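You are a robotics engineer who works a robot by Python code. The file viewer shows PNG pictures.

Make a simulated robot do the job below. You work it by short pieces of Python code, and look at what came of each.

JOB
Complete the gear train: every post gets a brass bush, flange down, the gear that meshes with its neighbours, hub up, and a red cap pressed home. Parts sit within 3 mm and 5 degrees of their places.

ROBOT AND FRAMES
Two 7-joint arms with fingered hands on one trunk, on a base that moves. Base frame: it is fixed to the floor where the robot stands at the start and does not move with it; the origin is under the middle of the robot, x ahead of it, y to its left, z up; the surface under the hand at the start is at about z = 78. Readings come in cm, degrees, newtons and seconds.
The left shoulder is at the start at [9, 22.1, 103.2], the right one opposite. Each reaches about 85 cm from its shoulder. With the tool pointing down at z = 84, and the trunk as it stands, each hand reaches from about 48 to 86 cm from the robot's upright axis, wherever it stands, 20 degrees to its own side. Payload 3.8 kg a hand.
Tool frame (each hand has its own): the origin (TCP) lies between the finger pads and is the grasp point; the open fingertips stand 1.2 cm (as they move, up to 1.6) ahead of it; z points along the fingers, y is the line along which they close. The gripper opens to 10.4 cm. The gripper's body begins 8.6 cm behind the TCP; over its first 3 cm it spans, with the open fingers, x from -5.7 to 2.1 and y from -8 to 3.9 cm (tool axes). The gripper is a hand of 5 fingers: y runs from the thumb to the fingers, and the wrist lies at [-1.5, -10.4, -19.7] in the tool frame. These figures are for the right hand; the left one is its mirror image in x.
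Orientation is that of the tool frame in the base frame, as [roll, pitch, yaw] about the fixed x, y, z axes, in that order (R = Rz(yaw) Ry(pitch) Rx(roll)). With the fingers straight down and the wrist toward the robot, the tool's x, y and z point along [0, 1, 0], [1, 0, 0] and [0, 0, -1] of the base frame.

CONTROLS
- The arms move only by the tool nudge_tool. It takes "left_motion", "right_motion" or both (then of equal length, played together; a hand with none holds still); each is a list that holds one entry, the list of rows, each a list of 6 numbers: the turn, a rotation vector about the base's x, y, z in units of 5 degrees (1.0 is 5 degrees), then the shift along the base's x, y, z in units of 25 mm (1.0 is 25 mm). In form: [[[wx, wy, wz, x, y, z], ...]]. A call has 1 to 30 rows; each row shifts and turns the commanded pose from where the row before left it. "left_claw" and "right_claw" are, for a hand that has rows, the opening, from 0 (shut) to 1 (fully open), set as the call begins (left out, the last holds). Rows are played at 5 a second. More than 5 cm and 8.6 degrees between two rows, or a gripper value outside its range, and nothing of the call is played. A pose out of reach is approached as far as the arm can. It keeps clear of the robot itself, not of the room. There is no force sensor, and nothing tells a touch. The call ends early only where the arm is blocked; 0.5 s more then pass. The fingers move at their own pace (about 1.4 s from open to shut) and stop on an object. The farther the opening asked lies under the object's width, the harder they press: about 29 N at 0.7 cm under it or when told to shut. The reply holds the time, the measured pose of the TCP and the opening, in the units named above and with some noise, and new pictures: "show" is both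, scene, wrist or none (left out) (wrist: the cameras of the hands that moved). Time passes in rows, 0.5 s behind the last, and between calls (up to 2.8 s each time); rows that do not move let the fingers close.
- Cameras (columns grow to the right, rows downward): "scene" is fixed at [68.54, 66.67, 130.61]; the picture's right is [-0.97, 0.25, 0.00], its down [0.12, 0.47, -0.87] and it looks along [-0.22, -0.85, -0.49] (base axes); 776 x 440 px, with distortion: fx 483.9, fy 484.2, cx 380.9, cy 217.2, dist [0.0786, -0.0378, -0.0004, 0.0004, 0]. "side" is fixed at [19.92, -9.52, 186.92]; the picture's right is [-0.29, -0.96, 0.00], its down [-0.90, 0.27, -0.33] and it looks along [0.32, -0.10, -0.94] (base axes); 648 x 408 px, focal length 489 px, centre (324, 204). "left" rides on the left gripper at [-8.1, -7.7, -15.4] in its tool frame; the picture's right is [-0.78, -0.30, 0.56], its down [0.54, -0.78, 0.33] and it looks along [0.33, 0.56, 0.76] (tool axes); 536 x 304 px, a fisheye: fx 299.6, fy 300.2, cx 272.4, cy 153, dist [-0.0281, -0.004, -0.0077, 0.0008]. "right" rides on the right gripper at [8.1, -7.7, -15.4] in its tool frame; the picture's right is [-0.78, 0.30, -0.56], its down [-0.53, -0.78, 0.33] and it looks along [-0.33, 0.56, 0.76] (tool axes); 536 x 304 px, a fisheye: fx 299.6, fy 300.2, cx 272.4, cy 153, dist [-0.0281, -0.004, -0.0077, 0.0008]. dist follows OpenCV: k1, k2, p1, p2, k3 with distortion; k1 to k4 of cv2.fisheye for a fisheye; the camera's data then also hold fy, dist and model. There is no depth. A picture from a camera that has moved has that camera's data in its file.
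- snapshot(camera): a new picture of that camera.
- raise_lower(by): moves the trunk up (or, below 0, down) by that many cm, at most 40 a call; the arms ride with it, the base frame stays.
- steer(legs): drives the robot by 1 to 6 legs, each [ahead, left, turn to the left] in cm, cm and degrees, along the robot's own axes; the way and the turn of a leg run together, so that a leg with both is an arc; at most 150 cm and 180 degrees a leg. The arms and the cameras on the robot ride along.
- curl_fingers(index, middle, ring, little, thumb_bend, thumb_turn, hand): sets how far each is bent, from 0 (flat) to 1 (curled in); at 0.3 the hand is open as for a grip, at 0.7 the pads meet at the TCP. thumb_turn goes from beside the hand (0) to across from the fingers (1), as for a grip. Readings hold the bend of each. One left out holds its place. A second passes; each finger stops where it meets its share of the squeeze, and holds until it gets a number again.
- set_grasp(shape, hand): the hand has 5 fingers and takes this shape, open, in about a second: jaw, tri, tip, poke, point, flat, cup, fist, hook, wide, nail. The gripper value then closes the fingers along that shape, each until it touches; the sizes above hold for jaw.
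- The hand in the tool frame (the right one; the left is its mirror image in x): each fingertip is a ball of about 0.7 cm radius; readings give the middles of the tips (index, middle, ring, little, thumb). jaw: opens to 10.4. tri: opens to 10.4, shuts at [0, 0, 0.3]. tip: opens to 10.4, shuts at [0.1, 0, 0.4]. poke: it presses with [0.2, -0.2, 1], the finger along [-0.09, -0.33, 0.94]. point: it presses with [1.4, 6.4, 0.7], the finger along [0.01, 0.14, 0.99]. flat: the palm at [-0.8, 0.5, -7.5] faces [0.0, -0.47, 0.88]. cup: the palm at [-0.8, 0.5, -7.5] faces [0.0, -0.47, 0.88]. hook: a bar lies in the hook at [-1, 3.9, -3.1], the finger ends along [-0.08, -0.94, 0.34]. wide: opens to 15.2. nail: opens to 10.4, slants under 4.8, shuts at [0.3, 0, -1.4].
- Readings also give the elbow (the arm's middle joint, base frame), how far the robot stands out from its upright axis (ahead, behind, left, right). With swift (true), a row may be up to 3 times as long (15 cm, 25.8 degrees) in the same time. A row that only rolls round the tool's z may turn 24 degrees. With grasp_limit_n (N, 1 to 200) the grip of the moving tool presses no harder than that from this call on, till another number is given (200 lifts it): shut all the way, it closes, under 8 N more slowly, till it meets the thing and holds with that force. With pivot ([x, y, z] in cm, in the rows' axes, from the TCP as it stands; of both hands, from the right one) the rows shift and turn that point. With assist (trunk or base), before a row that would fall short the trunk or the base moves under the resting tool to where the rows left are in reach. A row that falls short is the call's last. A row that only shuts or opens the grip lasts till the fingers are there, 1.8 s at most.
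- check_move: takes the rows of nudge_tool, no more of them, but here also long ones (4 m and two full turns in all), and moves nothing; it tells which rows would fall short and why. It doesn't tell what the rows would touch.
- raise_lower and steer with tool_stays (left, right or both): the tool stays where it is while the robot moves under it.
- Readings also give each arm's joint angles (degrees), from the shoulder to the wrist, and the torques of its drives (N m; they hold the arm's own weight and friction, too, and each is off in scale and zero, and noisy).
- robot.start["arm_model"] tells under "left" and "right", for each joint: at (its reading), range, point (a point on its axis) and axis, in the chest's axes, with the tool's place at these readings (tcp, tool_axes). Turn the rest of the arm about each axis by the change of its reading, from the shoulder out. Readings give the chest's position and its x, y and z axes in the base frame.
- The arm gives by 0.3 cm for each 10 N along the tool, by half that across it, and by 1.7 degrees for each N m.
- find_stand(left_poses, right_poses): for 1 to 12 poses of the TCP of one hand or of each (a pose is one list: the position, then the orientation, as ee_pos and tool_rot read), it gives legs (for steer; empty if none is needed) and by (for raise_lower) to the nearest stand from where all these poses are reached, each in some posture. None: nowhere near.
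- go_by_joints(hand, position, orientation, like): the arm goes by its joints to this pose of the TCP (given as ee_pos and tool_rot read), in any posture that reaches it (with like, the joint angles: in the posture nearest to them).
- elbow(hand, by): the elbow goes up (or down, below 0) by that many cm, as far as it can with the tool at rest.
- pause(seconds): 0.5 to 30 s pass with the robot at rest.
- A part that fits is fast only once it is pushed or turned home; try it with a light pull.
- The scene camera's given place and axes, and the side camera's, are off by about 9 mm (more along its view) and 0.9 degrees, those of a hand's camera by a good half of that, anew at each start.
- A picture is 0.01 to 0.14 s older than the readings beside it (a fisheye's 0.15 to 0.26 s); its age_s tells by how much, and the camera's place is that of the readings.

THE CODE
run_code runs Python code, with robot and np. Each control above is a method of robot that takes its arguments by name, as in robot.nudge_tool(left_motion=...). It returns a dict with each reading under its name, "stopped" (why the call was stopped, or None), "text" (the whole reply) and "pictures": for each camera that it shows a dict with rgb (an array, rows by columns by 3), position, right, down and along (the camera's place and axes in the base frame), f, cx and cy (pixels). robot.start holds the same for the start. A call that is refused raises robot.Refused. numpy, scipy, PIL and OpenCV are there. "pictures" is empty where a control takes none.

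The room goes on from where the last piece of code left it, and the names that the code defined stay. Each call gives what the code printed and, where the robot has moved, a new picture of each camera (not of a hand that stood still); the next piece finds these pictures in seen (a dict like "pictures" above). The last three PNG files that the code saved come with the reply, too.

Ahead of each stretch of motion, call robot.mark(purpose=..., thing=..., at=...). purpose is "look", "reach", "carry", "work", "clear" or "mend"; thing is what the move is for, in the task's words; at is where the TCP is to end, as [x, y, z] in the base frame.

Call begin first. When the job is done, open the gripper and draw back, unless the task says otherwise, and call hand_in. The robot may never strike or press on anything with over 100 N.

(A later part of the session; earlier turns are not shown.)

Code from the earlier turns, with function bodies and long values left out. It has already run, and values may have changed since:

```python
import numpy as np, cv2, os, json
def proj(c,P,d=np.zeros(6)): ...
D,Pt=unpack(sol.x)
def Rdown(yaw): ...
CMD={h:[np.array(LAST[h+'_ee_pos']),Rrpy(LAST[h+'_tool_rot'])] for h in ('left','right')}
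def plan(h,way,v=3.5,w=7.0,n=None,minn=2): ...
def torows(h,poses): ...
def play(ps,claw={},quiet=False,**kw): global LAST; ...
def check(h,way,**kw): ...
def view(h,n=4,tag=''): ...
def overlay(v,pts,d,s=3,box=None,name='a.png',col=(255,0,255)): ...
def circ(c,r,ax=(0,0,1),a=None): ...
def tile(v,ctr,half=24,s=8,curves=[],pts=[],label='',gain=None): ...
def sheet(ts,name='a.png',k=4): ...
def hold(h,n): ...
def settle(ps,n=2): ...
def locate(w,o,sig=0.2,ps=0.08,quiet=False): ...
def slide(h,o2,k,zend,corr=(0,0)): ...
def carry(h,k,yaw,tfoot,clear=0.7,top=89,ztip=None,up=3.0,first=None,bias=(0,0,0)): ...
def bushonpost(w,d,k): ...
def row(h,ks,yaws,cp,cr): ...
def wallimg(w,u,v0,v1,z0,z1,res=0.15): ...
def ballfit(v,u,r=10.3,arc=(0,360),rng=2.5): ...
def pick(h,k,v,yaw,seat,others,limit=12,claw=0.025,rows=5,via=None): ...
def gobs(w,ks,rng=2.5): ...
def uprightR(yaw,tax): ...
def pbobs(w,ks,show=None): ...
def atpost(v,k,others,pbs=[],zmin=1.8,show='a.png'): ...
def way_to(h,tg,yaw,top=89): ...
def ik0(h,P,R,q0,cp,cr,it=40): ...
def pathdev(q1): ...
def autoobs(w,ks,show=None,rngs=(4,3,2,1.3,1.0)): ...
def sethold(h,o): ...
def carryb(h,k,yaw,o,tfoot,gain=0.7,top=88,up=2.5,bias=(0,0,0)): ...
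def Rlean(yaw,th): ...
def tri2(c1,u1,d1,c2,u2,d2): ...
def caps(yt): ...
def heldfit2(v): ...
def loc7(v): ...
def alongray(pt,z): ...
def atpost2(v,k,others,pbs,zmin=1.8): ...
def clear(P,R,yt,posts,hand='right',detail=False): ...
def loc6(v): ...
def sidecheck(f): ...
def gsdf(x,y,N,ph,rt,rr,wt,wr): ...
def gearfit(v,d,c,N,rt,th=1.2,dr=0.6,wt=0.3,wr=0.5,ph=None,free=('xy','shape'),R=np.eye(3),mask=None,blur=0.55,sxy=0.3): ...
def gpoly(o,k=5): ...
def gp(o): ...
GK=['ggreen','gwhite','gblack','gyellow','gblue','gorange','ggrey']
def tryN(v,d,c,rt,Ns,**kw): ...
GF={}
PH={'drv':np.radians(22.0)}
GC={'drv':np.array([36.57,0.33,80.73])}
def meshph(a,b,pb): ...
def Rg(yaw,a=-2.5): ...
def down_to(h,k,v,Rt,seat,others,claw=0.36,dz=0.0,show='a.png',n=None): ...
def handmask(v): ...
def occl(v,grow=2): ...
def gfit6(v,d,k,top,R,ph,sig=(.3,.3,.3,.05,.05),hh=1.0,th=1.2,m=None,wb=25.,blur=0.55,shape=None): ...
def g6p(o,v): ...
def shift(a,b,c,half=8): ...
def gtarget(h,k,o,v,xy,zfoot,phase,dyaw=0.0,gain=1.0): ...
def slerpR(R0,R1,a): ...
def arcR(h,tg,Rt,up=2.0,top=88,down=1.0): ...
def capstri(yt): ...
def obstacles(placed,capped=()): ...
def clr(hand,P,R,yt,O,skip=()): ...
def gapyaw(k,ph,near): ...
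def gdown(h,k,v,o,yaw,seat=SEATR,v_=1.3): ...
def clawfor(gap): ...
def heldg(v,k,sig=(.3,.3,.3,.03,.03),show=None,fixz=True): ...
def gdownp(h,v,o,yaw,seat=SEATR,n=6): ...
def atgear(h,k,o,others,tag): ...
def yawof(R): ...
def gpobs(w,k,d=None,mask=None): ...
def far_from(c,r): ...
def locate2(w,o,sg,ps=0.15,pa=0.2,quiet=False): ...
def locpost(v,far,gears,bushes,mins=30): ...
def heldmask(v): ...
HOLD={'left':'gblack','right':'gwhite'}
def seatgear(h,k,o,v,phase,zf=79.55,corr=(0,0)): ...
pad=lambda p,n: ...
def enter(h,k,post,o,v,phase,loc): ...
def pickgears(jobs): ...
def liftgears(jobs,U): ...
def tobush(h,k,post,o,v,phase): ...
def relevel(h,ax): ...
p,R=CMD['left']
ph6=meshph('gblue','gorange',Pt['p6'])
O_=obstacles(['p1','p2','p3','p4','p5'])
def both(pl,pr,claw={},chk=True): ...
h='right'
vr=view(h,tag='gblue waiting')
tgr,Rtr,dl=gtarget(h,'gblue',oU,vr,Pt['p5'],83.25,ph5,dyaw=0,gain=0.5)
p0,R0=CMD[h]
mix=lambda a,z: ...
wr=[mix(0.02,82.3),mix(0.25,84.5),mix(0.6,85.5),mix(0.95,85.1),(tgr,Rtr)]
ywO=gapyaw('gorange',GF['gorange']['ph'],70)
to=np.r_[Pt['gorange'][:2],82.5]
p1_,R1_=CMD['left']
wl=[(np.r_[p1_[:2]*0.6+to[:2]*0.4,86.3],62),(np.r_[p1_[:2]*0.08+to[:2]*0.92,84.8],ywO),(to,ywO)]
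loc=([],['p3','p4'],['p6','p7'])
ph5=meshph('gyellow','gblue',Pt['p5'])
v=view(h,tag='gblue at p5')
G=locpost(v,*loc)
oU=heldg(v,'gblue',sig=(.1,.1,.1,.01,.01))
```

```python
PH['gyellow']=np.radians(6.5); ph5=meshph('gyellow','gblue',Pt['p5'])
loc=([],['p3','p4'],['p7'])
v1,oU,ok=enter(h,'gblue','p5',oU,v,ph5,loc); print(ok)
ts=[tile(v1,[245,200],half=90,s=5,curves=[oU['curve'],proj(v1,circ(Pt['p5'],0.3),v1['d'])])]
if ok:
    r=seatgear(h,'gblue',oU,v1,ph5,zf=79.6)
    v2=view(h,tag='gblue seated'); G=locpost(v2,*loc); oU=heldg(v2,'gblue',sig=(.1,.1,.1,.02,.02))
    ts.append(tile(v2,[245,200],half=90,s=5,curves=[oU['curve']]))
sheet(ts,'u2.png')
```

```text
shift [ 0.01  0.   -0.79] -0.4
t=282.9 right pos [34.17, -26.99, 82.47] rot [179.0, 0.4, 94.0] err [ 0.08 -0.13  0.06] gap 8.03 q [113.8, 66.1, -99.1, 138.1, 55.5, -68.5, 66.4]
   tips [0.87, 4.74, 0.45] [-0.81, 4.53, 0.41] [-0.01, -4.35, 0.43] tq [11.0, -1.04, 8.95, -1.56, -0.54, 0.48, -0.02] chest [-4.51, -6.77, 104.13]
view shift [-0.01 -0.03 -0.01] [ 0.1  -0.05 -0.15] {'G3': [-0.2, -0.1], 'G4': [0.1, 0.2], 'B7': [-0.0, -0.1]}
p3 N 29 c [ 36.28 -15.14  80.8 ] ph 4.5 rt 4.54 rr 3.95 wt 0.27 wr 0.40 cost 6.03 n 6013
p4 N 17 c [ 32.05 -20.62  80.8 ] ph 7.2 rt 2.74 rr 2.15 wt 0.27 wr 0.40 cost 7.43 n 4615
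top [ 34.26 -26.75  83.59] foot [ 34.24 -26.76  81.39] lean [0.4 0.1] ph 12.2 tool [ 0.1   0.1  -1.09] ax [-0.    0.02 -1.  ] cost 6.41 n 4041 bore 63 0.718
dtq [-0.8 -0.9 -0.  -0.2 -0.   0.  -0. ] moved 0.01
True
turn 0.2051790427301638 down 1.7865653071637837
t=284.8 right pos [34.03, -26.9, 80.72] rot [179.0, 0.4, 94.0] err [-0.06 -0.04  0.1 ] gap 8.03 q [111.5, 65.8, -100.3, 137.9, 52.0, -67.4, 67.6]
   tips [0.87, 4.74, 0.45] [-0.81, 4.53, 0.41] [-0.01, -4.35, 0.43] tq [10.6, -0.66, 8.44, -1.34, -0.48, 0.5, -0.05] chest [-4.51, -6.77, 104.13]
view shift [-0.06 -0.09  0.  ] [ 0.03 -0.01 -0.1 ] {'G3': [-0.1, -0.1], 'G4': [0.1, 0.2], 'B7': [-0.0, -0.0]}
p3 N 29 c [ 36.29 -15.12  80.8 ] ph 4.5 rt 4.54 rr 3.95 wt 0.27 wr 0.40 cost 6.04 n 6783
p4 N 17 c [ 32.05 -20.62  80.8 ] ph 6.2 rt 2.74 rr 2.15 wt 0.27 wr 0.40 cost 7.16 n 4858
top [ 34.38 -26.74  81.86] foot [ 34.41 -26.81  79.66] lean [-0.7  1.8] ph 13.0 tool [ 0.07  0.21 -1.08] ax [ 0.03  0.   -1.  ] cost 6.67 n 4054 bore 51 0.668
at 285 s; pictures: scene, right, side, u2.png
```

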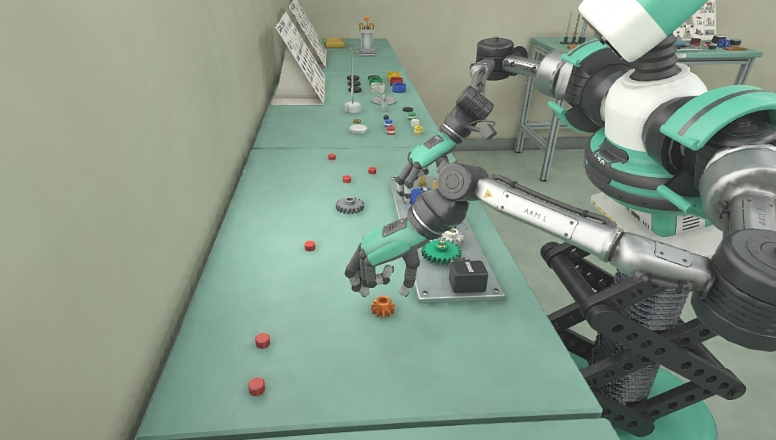

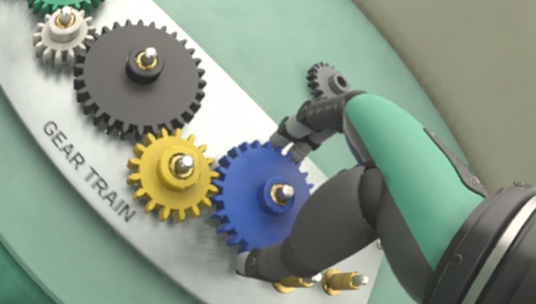

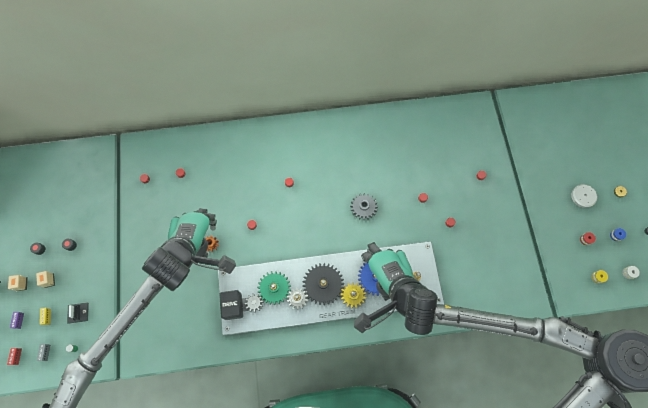

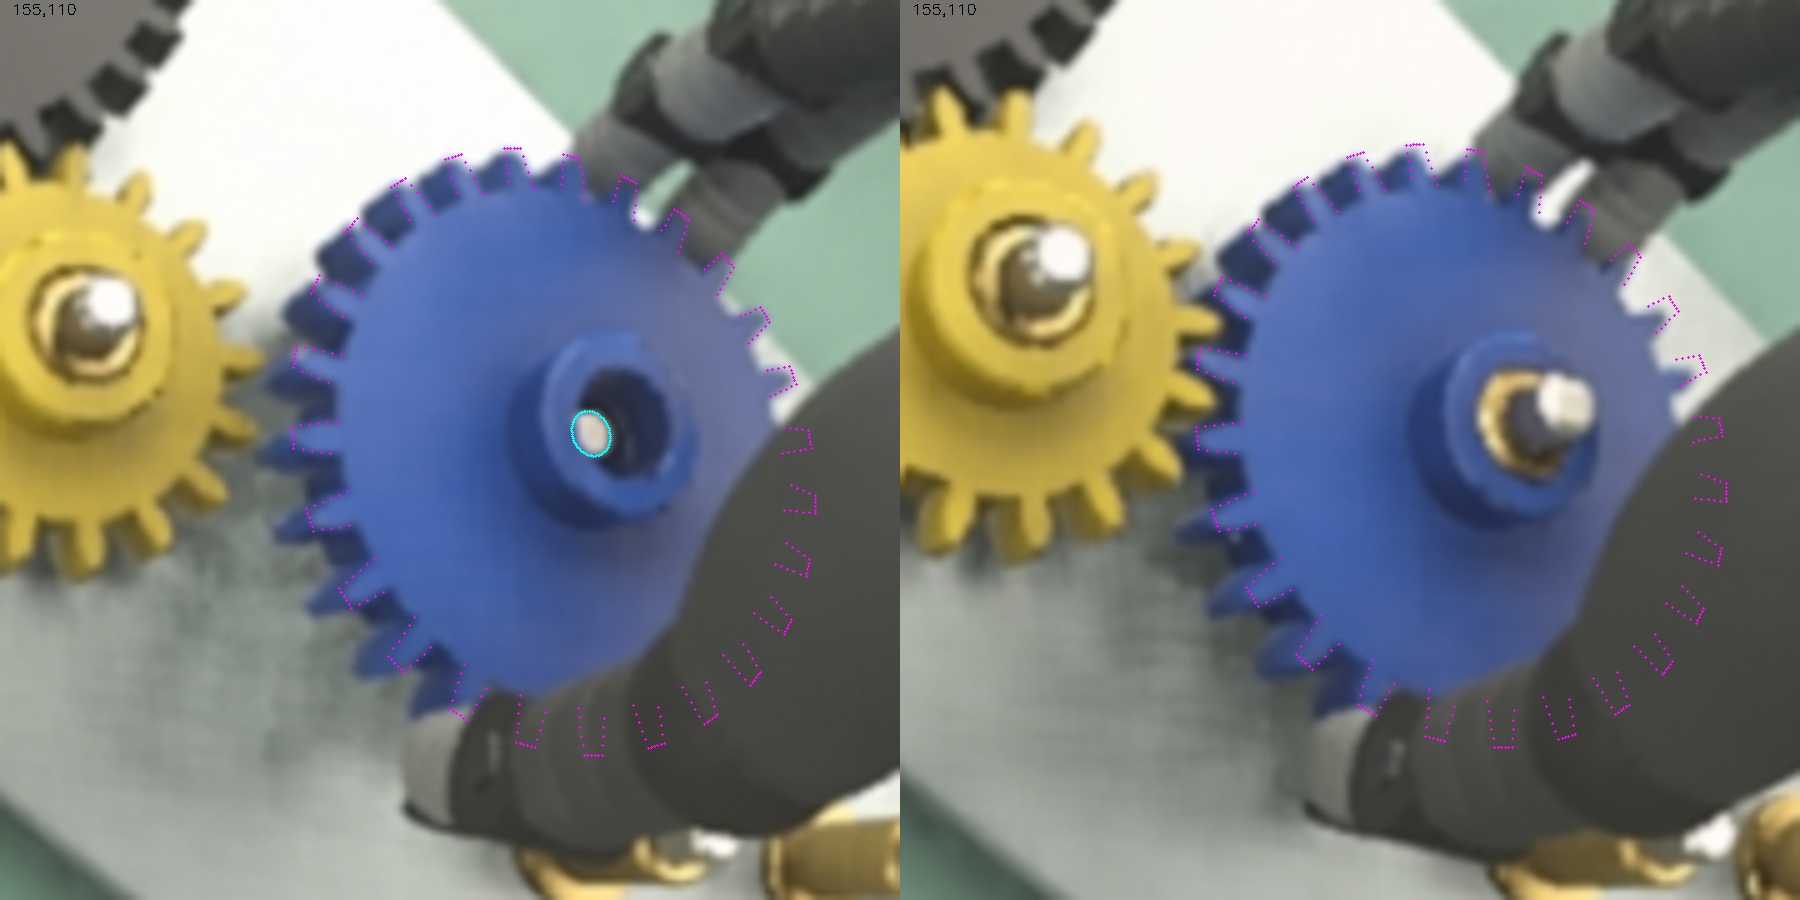

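```python
robot.mark(purpose='clear',thing='blue gear',at=[34.1,-26.9,85.0])
p,R=CMD['right']
r=play({'right':[(p+[0,0,z],R) for z in (0,0.05,0.5,1.6,3.0,4.2)]},{'right':clawfor(9.3)},quiet=True)
HOLD['right']=None; GC['gblue']=np.r_[Pt['p5'][:2],80.8]
v=view('right',tag='above p5'); G=locpost(v,[],['p3','p4','p5'],['p7']); PH['gblue']=G['p5']['ph']; ph6=meshph('gblue','gorange',Pt['p6']); print(np.degrees(ph6),gapyaw('gorange',ph6,60))
sheet([tile(v,[200,180],half=110,s=4,curves=[G[k]['curve'] for k in G])],'u3.png')
ywG=gapyaw('ggrey',GF['ggrey']['ph'],97); tgG=np.r_[Pt['ggrey'][:2],82.5]; p1_,R1_=CMD['right']
wr=[(np.r_[p1_[:2]*0.45+tgG[:2]*0.55,85.5],ywG),(tgG+[-0.8,0,1.5],ywG),(tgG,ywG)]
pr=plan('right',wr+[(tgG-[0,0,1.8],ywG)],v=5)
pl=hold('left',len(pr))+plan('left',[(CMD['left'][0]+[0,0,2.5],70),(np.array([41,-12,86]),68),(Pt['p6']+[0,0,2.5],66),(Pt['p6']-[0,0,1.0],66)],v=5)
print(ywG,robot.check_move(left_motion=[torows('left',pl)],right_motion=[torows('right',pad(pr,len(pl)))])['text'][:400])
```

```text
view shift [ 0.02 -0.11 -0.03] [ 0.06 -0.   -0.08] {'G3': [-0.1, -0.0], 'G4': [0.0, 0.2], 'G5': [0.2, 0.0], 'B7': [-0.0, -0.1]}
p3 N 29 c [ 36.27 -15.12  80.8 ] ph 4.5 rt 4.54 rr 3.95 wt 0.27 wr 0.40 cost 5.96 n 5094
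p4 N 17 c [ 32.04 -20.62  80.8 ] ph 6.3 rt 2.74 rr 2.15 wt 0.27 wr 0.40 cost 7.09 n 3584
p5 N 26 c [ 34.31 -26.74  80.8 ] ph 12.7 rt 4.09 rr 3.50 wt 0.27 wr 0.40 cost 6.70 n 4595
8.390455418233277 65.66318269096055
97.88307580872565 every row is in reach
left fingertips at the last pose, as now bent (base frame): [[32.6, -32.8, 81.4], [33.4, -31.2, 81.4], [30.6, -28.2, 87.3], [31.0, -27.2, 87.9], [27.4, -29.5, 81.5]]
right fingertips at the last pose, as now bent (base frame): [[56.1, -27.9, 80.3], [56.4, -29.7, 80.3], [50.7, -32.1, 86.2], [50.7, -33.2, 86.9], [45.8, -30.3, 80.4]]
at 287 s; pictures: scene, right, side, u3.png
```

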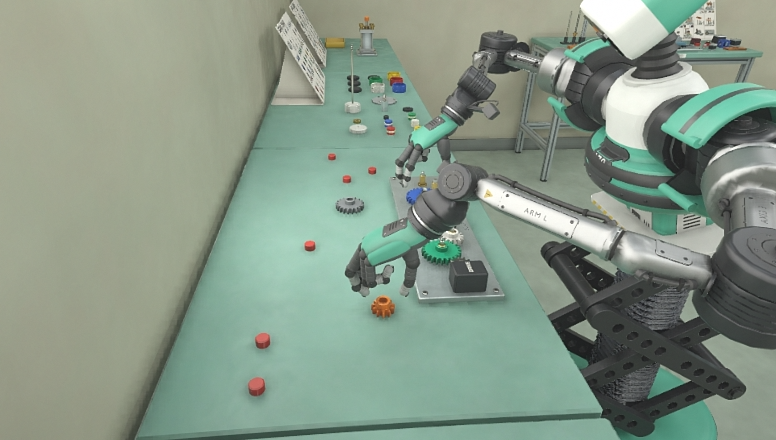

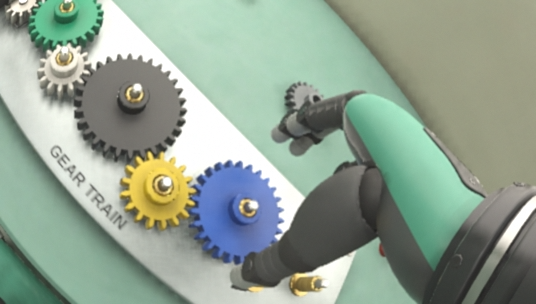

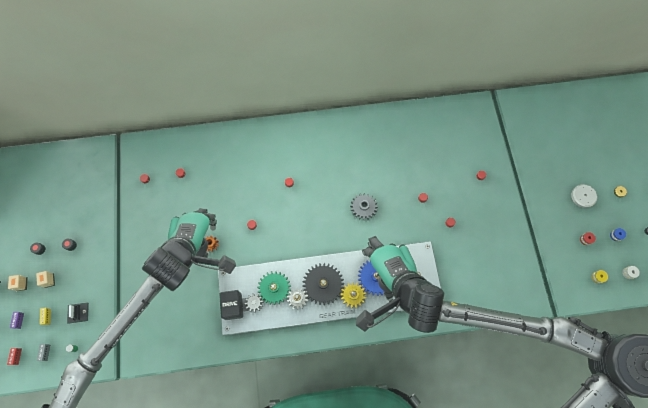

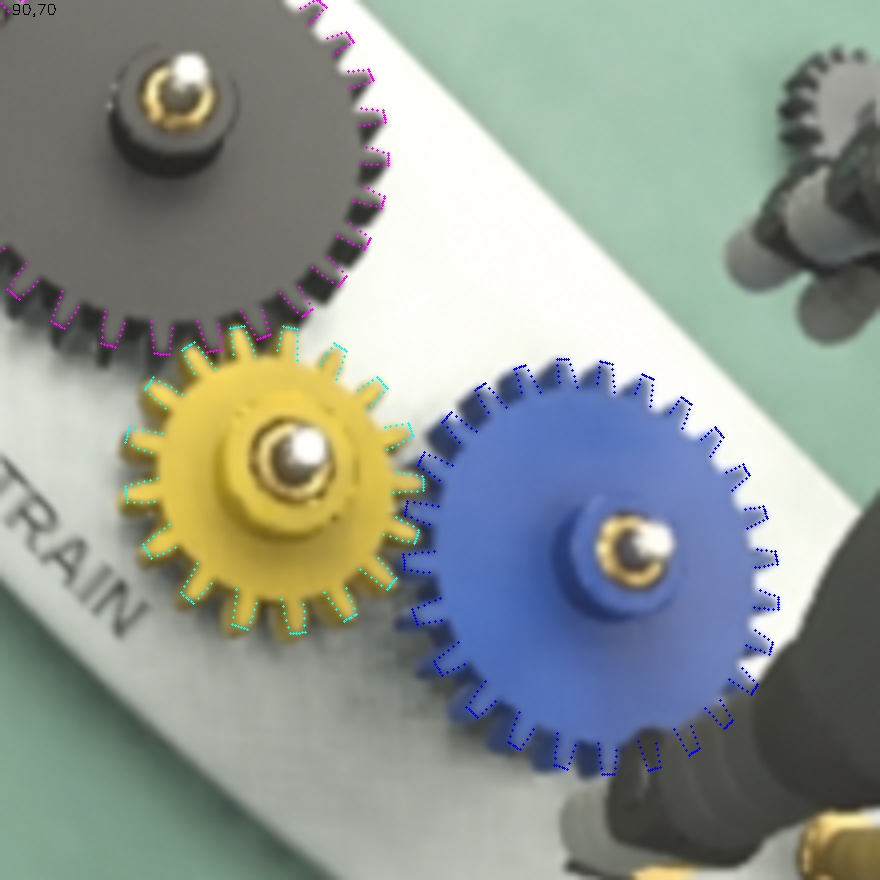

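```python
robot.mark(purpose='reach',thing='grey gear and orange gear',at=[51.0,-29.6,79.2])
r=play({'right':settle(plan('right',wr))},{'right':clawfor(7.5)})
vr=view('right',tag='over ggrey'); locate(vr,autoobs(vr,['ggrey','c4'])); oG=gfit6(vr,vr['d'],'ggrey',Pt['ggrey'],np.eye(3),GF['ggrey']['ph'],sig=(.3,.3,1e-3,1e-4,1e-4),m=occl(vr)); g6p(oG,vr)
vl=view('left',tag='over gorange'); locate(vl,autoobs(vl,['gorange','c3'])); oO=gfit6(vl,vl['d'],'gorange',Pt['gorange'],np.eye(3),GF['gorange']['ph'],sig=(.3,.3,1e-3,1e-4,1e-4),m=occl(vl)); g6p(oO,vl)
sheet([tile(x_,o['bore'].mean(0),half=70,s=5,curves=[o['curve'],o['bore']]) for x_,o in ((vl,oO),(vr,oG))],'o1.png')
```

```text
t=289.5 right pos [51.03, -29.69, 82.63] rot [-179.9, 0.0, 97.7] err [ 0.07 -0.1   0.13] gap 7.48 q [112.5, 47.0, -97.9, 97.8, 69.6, -56.2, 41.7]
   tips [0.87, 4.44, 0.43] [-0.92, 4.42, 0.44] [0.03, -4.58, 0.33] tq [17.43, 0.43, 10.79, -1.32, -0.34, 0.75, 0.03] chest [-4.62, -6.85, 103.86]
view shift [ 0.1  -0.05 -0.06] [-0.01  0.03 -0.13] {'ggrey': [0.1, -0.1], 'c4': [-0.0, 0.1]}
top [ 50.95 -29.59  80.31] foot [ 50.95 -29.59  78.11] lean [0. 0.] ph 16.8 tool [-0.01 -0.09  2.35] ax [-0. -0. -1.] cost 5.17 n 3839 bore 72 0.720
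view shift [0.03 0.07 0.1 ] [ 0.01 -0.03  0.07] {'gorange': [-0.1, 0.0], 'c3': [0.1, -0.0]}
top [52.67  6.62 80.31] foot [52.67  6.62 78.11] lean [0. 0.] ph 12.9 tool [0.09 0.08 2.4 ] ax [ 0.01  0.   -1.  ] cost 6.02 n 1494 bore 72 0.722
at 290 s; pictures: scene, right, side, o1.png
```

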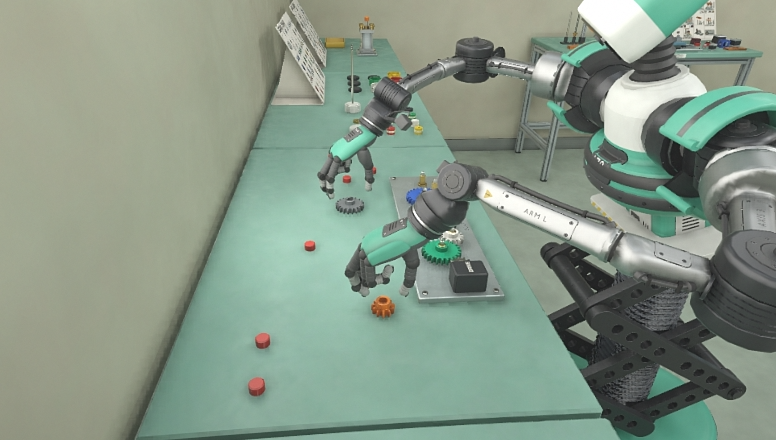

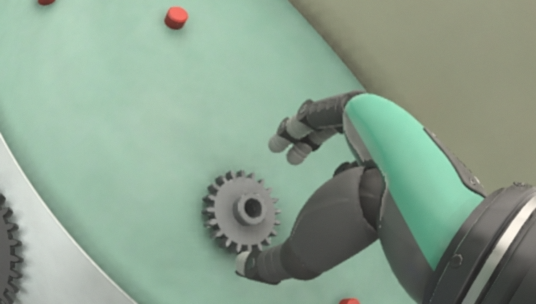

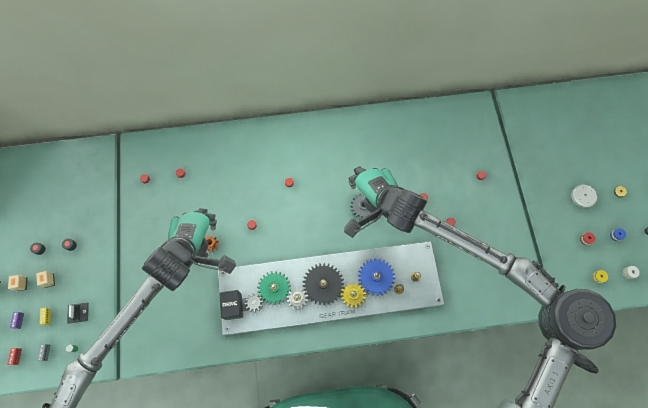

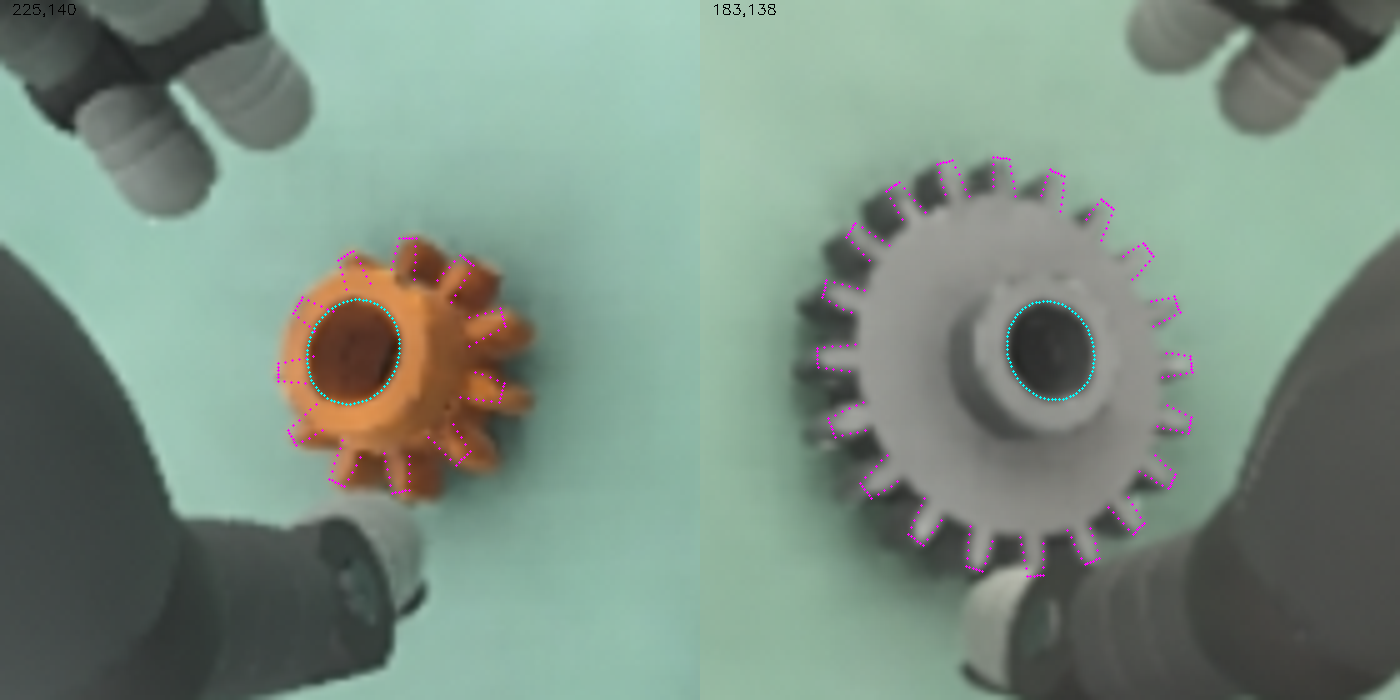

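```python
jobs={'left':('gorange',vl,oO,70,['c3']),'right':('ggrey',vr,oG,97,['c4'])}
U,O=pickgears(jobs)
robot.mark(purpose='carry',thing='orange gear and grey gear',at=[30.4,-30.8,82.0])
V,O=liftgears(jobs,U)
```

```text
t=290.9 left pos [52.64, 6.64, 79.22] rot [179.9, 0.3, 70.3] err [-0.16 -0.06  0.28] gap 4.67 q [89.3, 63.0, -76.3, 108.6, 59.4, -60.5, 40.1]
   tips [-0.95, 3.06, 0.38] [0.92, 3.0, 0.4] [0.02, -3.09, 0.32] tq [9.87, 1.24, 7.22, 2.06, -0.11, 0.09, -0.03] chest [-4.61, -6.8, 104.08]
t=290.9 right pos [50.89, -29.61, 79.22] rot [179.7, 0.2, 97.8] err [0.01 0.01 0.23] gap 7.51 q [108.6, 46.7, -99.1, 97.4, 65.3, -52.8, 43.7]
   tips [0.87, 4.44, 0.43] [-0.92, 4.45, 0.4] [0.03, -4.58, 0.33] tq [15.46, 0.83, 9.11, -1.38, -0.26, 0.37, -0.01] chest [-4.61, -6.8, 104.08]
view shift [-0.03  0.02 -0.03] [-0.03  0.01  0.01] {'c3': [0.0, 0.0]}
top [52.66  6.61 80.31] foot [52.66  6.61 78.11] lean [-0.  0.] ph 13.1 tool [-0.04 -0.   -0.97] ax [-0.01  0.   -1.  ] cost 6.56 n 1988 bore 72 0.718
view shift [ 0.03 -0.03  0.03] [0.01 0.04 0.03] {'c4': [0.0, -0.0]}
top [ 50.87 -29.61  80.31] foot [ 50.87 -29.61  78.11] lean [ 0. -0.] ph 17.0 tool [-0.07 -0.1  -1.04] ax [-0.    0.01 -1.  ] cost 5.74 n 4279 bore 72 0.719
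t=292.2 left pos [52.79, 6.66, 79.03] rot [179.7, 0.5, 70.4] err [-0.   -0.01  0.14] gap 2.86 q [89.2, 63.0, -76.3, 108.6, 59.3, -60.2, 40.3]
   tips [-0.83, 2.03, 0.41] [0.85, 1.98, 0.32] [0.09, -1.75, 0.18] tq [9.6, 1.87, 6.67, 2.07, -0.08, -0.28, -0.1] chest [-4.6, -6.81, 104.06]
t=292.2 right pos [50.81, -29.77, 79.2] rot [179.9, 0.1, 97.8] err [-0.01 -0.09  0.26] gap 5.63 q [108.7, 46.9, -99.0, 97.5, 65.5, -52.9, 43.6]
   tips [0.89, 3.43, 0.38] [-0.84, 3.54, 0.45] [0.01, -3.74, 0.33] tq [14.45, 0.57, 7.91, -1.39, -0.24, 0.32, -0.03] chest [-4.6, -6.81, 104.06]
view shift [-0.06 -0.05 -0.04] [-0.    0.05  0.01] {'c3': [0.0, 0.0]}
top [52.6   6.64 80.31] foot [52.6   6.64 78.11] lean [-0. -0.] ph 13.4 tool [ 0.02 -0.1  -1.02] ax [-0.01  0.01 -1.  ] cost 6.23 n 987 bore 72 0.722
top [ 50.66 -29.68  80.31] foot [ 50.66 -29.68  78.11] lean [0. 0.] ph 15.3 tool [-0.02 -0.18 -1.21] ax [-0.  0. -1.] cost 5.77 n 3167 bore 72 0.709
t=293.9 left pos [52.67, 6.76, 80.67] rot [-179.8, 0.2, 70.4] err [-0.12  0.09 -0.02] gap 2.8 q [90.5, 63.2, -75.1, 109.1, 61.1, -62.6, 39.4]
   tips [-0.83, 2.03, 0.41] [0.85, 1.98, 0.32] [0.09, -1.75, 0.18] tq [11.96, 0.46, 9.1, 1.85, -0.4, 0.58, -0.09] chest [-4.67, -6.91, 104.02]
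t=293.9 right pos [50.92, -29.71, 80.8] rot [180.0, 0.2, 97.8] err [ 0.1  -0.03  0.06] gap 5.54 q [109.9, 47.1, -97.8, 97.7, 67.2, -54.7, 42.4]
   tips [0.89, 3.43, 0.38] [-0.84, 3.54, 0.45] [0.01, -3.74, 0.33] tq [17.13, -0.05, 10.81, -1.66, -0.36, 0.68, 0.02] chest [-4.67, -6.91, 104.02]
view shift [0.01 0.01 0.  ] [-0.   -0.01 -0.  ] {'c3': [-0.0, 0.0]}
top [52.41  6.7  81.93] foot [52.44  6.73 79.73] lean [-0.9 -0.8] ph 12.6 tool [-0.   -0.13 -1.02] ax [-0.02 -0.01 -1.  ] cost 5.39 n 985 bore 72 0.724
shift px [0.39 0.29]
view shift [-0.03  0.12  0.02] [ 0.08 -0.08 -0.02] {'c4': [-0.0, -0.0]}
top [ 50.85 -29.73  82.04] foot [ 50.81 -29.75  79.84] lean [1.1 0.5] ph 15.0 tool [-0.04 -0.13 -1.21] ax [ 0.    0.02 -1.  ] cost 5.38 n 3009 bore 72 0.705
shift px [0.42 0.07]
at 294 s; pictures: scene, right, left, side, lift.png
```

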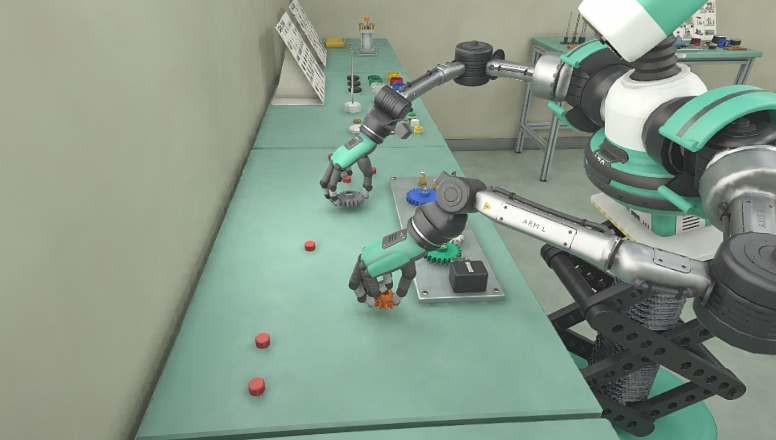

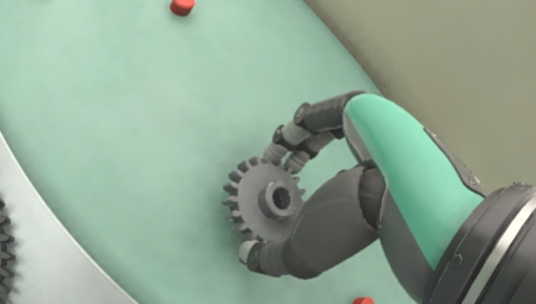

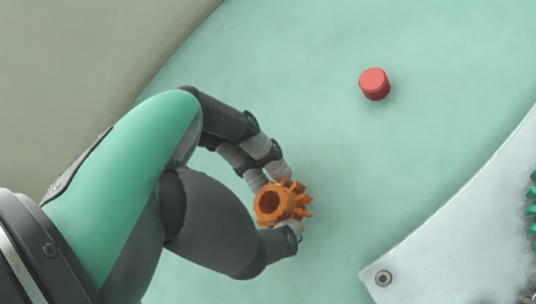

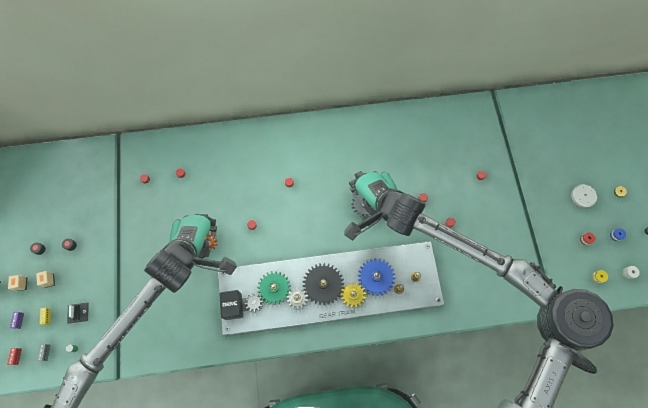

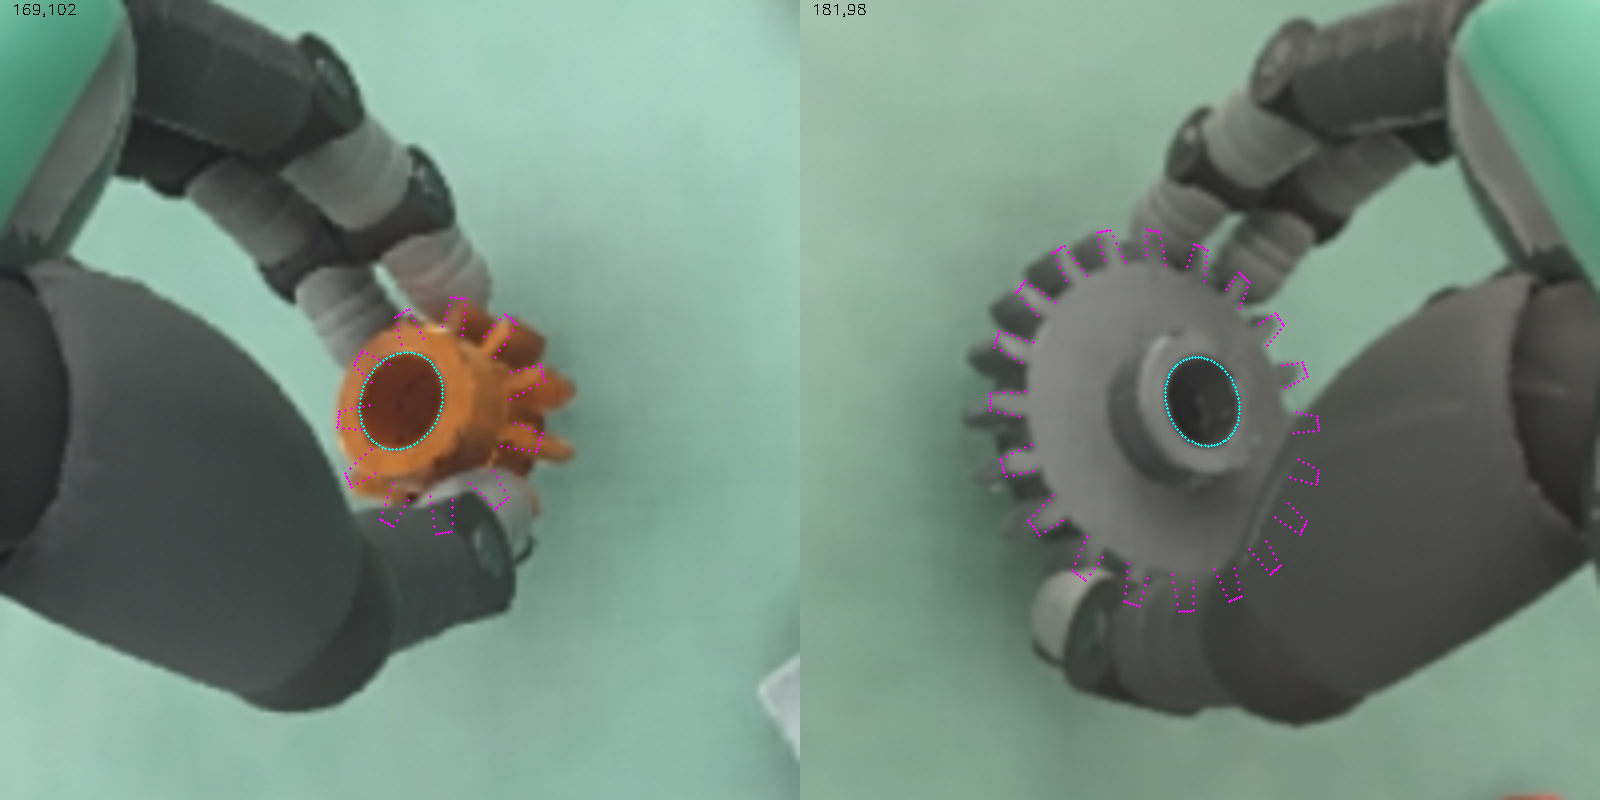

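```python
del Pt['gorange'], Pt['ggrey']
h='left'; vl=V['left']; vr=V['right']; oG=O['right']
relevel(h,[-0.008,0.005,-1]); oO=heldg(vl,'gorange',sig=(.1,.1,.1,1e-3,1e-3))
tg,Rt,dl=gtarget(h,'gorange',oO,vl,Pt['p6'],83.2,ph6,dyaw=-5,gain=0.5); print(tg,dl,yawof(Rt))
p0,R0=CMD[h]; mix=lambda a,z:(np.r_[p0[:2]*(1-a)+tg[:2]*a,z],slerpR(R0,Rt,a))
way=[mix(0.015,82.3),mix(0.2,85.2),mix(0.6,85.8),mix(0.96,85.3),(tg,Rt)]
txt=check(h,way+[(tg-[0,0,2.5],Rt)],v=3.0); print(txt[:300])
if txt.startswith('every'):
    r=play({h:settle(plan(h,way,v=3.0,w=6))})
    v=view(h,tag='gorange over p6')
    overlay(v,{k:Pt[k] for k in Pt if k[0] in 'pcs' or k in GK},D[h],s=3,name='b.png')
```

```text
top [52.41  6.71 81.93] foot [52.41  6.72 79.73] lean [ 0.  -0.3] ph 12.6 tool [ 0.   -0.13 -1.02] ax [-0.01  0.01 -1.  ] cost 5.41 n 1005 bore 72 0.724
[ 30.77 -30.81  84.16] -4.25697480577387 66.08358758685762
every row is in reach
left fingertips at the last pose, as now bent (base frame): [[32.1, -32.3, 81.3], [32.8, -30.8, 81.4], [31.3, -28.2, 88.3], [31.6, -27.1, 88.7], [29.0, -30.1, 81.5]]
t=297.9 left pos [30.46, -30.89, 84.09] rot [179.9, 0.5, 66.2] err [-0.31 -0.08 -0.07] gap 2.72 q [100.5, -1.1, -84.2, 101.6, 48.0, -93.6, 84.0]
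   tips [-0.9, 2.05, 0.42] [0.85, 1.98, 0.32] [-0.04, -1.68, 0.16] tq [12.27, -1.77, 8.93, 1.84, -0.76, 0.01, -0.02] chest [-4.66, -6.91, 104.0]
at 298 s; pictures: scene, left, side, b.png
```

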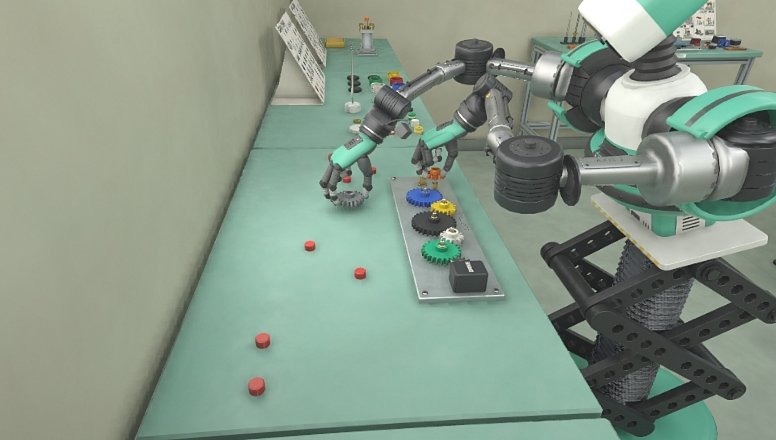

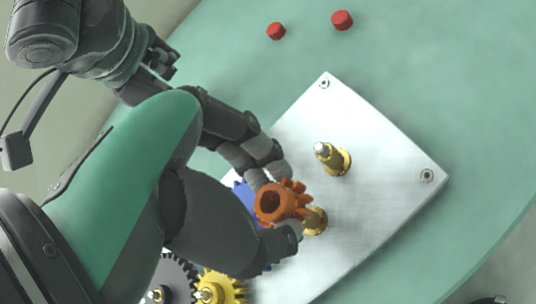

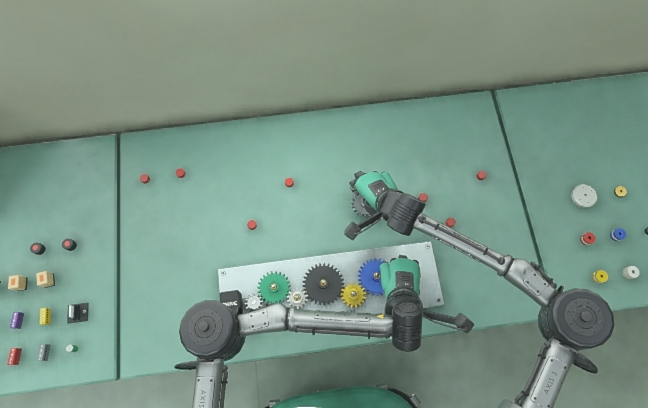

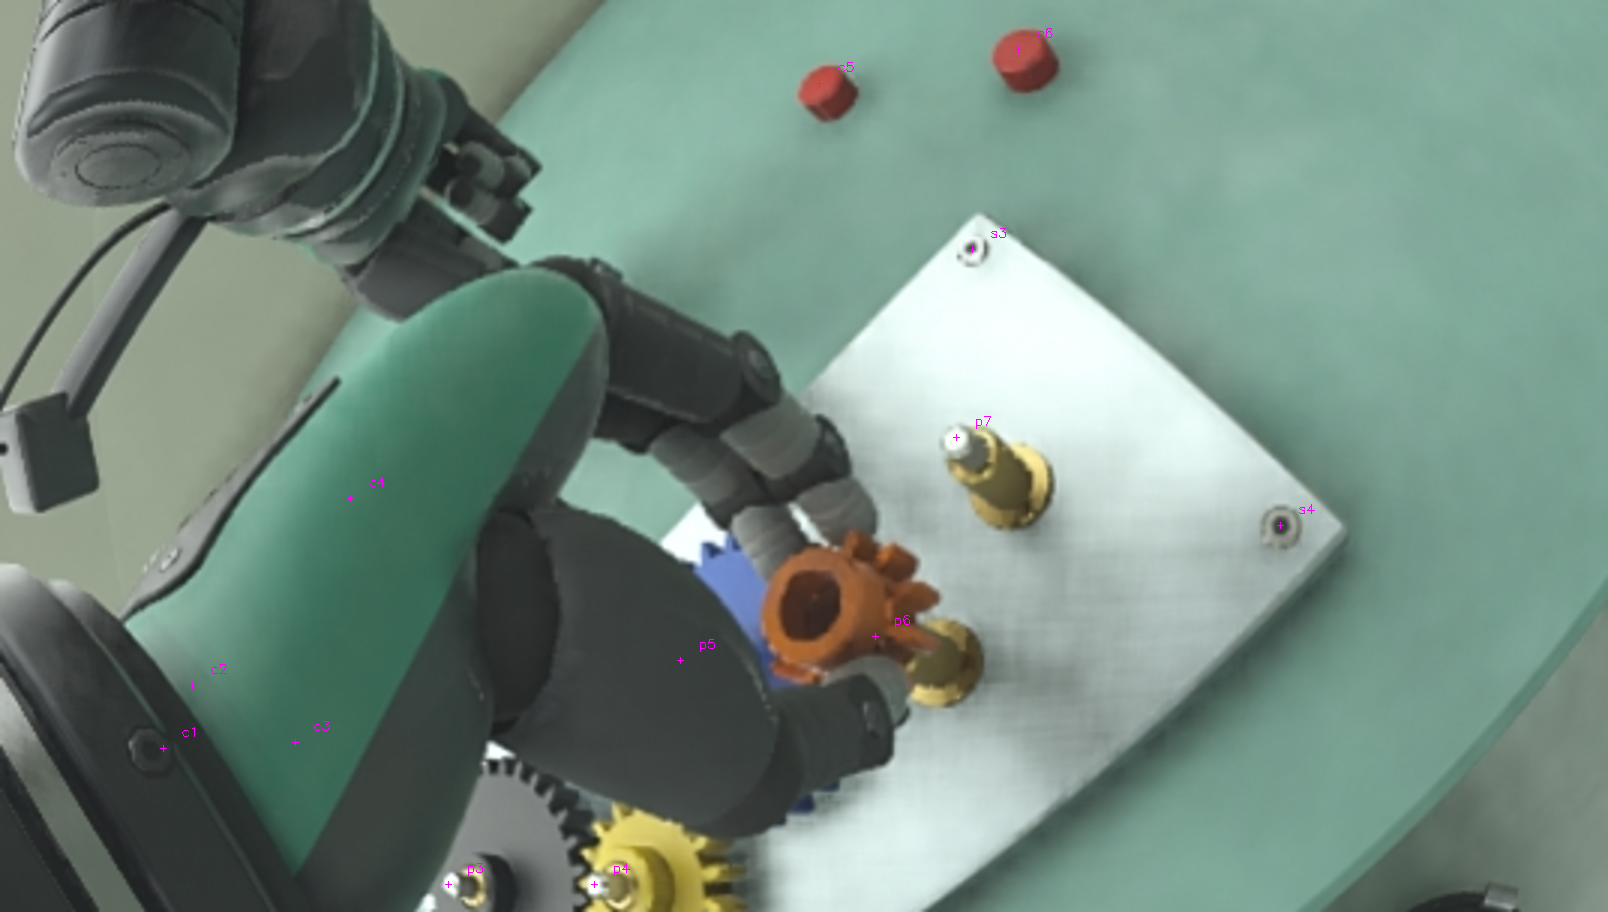

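```python
loc=(['c5','c6'],[],['p6','p7'])
G=locpost(v,*loc); oO=heldg(v,'gorange',sig=(.1,.1,.1,.01,.01)); print(Pt['p6'],np.degrees(ph6))
t0=tile(v,[285,205],half=50,s=8,curves=[oO['curve'],proj(v,circ(np.r_[Pt['p6'][:2],79.42],1.1),v['d'])])
relevel(h,[-0.008,0.005,-1]); oO=heldg(v,'gorange',sig=(.1,.1,.1,1e-3,1e-3))
r=tobush(h,'gorange','p6',oO,v,ph6)
v=view(h,tag='gorange at p6'); G=locpost(v,*loc); oO=heldg(v,'gorange',sig=(.1,.1,.1,1e-3,1e-3))
sheet([t0,tile(v,[285,205],half=50,s=8,curves=[oO['curve'],proj(v,circ(np.r_[Pt['p6'][:2],79.42],1.1),v['d'])])],'o2.png')
```

```text
view shift [ 0.08 -0.06 -0.12] [-0.03 -0.   -0.04] {'c5': [-0.1, 0.1], 'c6': [0.1, 0.1], 'B6': [0.1, -0.1], 'B7': [-0.1, 0.0]}
top [ 30.61 -30.87  85.15] foot [ 30.63 -30.87  82.95] lean [-0.6 -0.1] ph 9.6 tool [-0.04 -0.13 -1.02] ax [-0.02 -0.01 -1.  ] cost 6.71 n 951 bore 72 0.724
[ 30.39 -30.75  82.76] 8.390455418233277
top [ 30.61 -30.87  85.15] foot [ 30.61 -30.87  82.95] lean [0. 0.] ph 9.9 tool [-0.03 -0.12 -1.02] ax [-0.01  0.01 -1.  ] cost 6.82 n 975 bore 72 0.724
shift [-0.22  0.11 -0.75] -1.5
t=299.2 left pos [30.4, -30.67, 83.38] rot [179.9, 0.6, 64.7] err [-0.15  0.03 -0.03] gap 2.72 q [99.8, -0.4, -84.8, 102.5, 47.4, -92.5, 83.2]
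   tips [-0.9, 2.05, 0.42] [0.85, 1.98, 0.32] [-0.04, -1.68, 0.16] tq [12.77, -2.94, 8.89, 1.78, -0.66, -0.08, -0.03] chest [-4.66, -6.93, 104.0]
view shift [ 0.04 -0.07 -0.09] [ 0.05 -0.02 -0.09] {'c5': [-0.2, -0.0], 'c6': [0.1, -0.0], 'B6': [0.2, -0.2], 'B7': [-0.1, 0.1]}
top [ 30.37 -30.75  84.54] foot [ 30.37 -30.76  82.34] lean [-0.   0.1] ph 8.6 tool [-0.03 -0.12 -1.02] ax [-0.01  0.01 -1.  ] cost 6.86 n 968 bore 72 0.725
at 299 s; pictures: scene, left, side, o2.png
```

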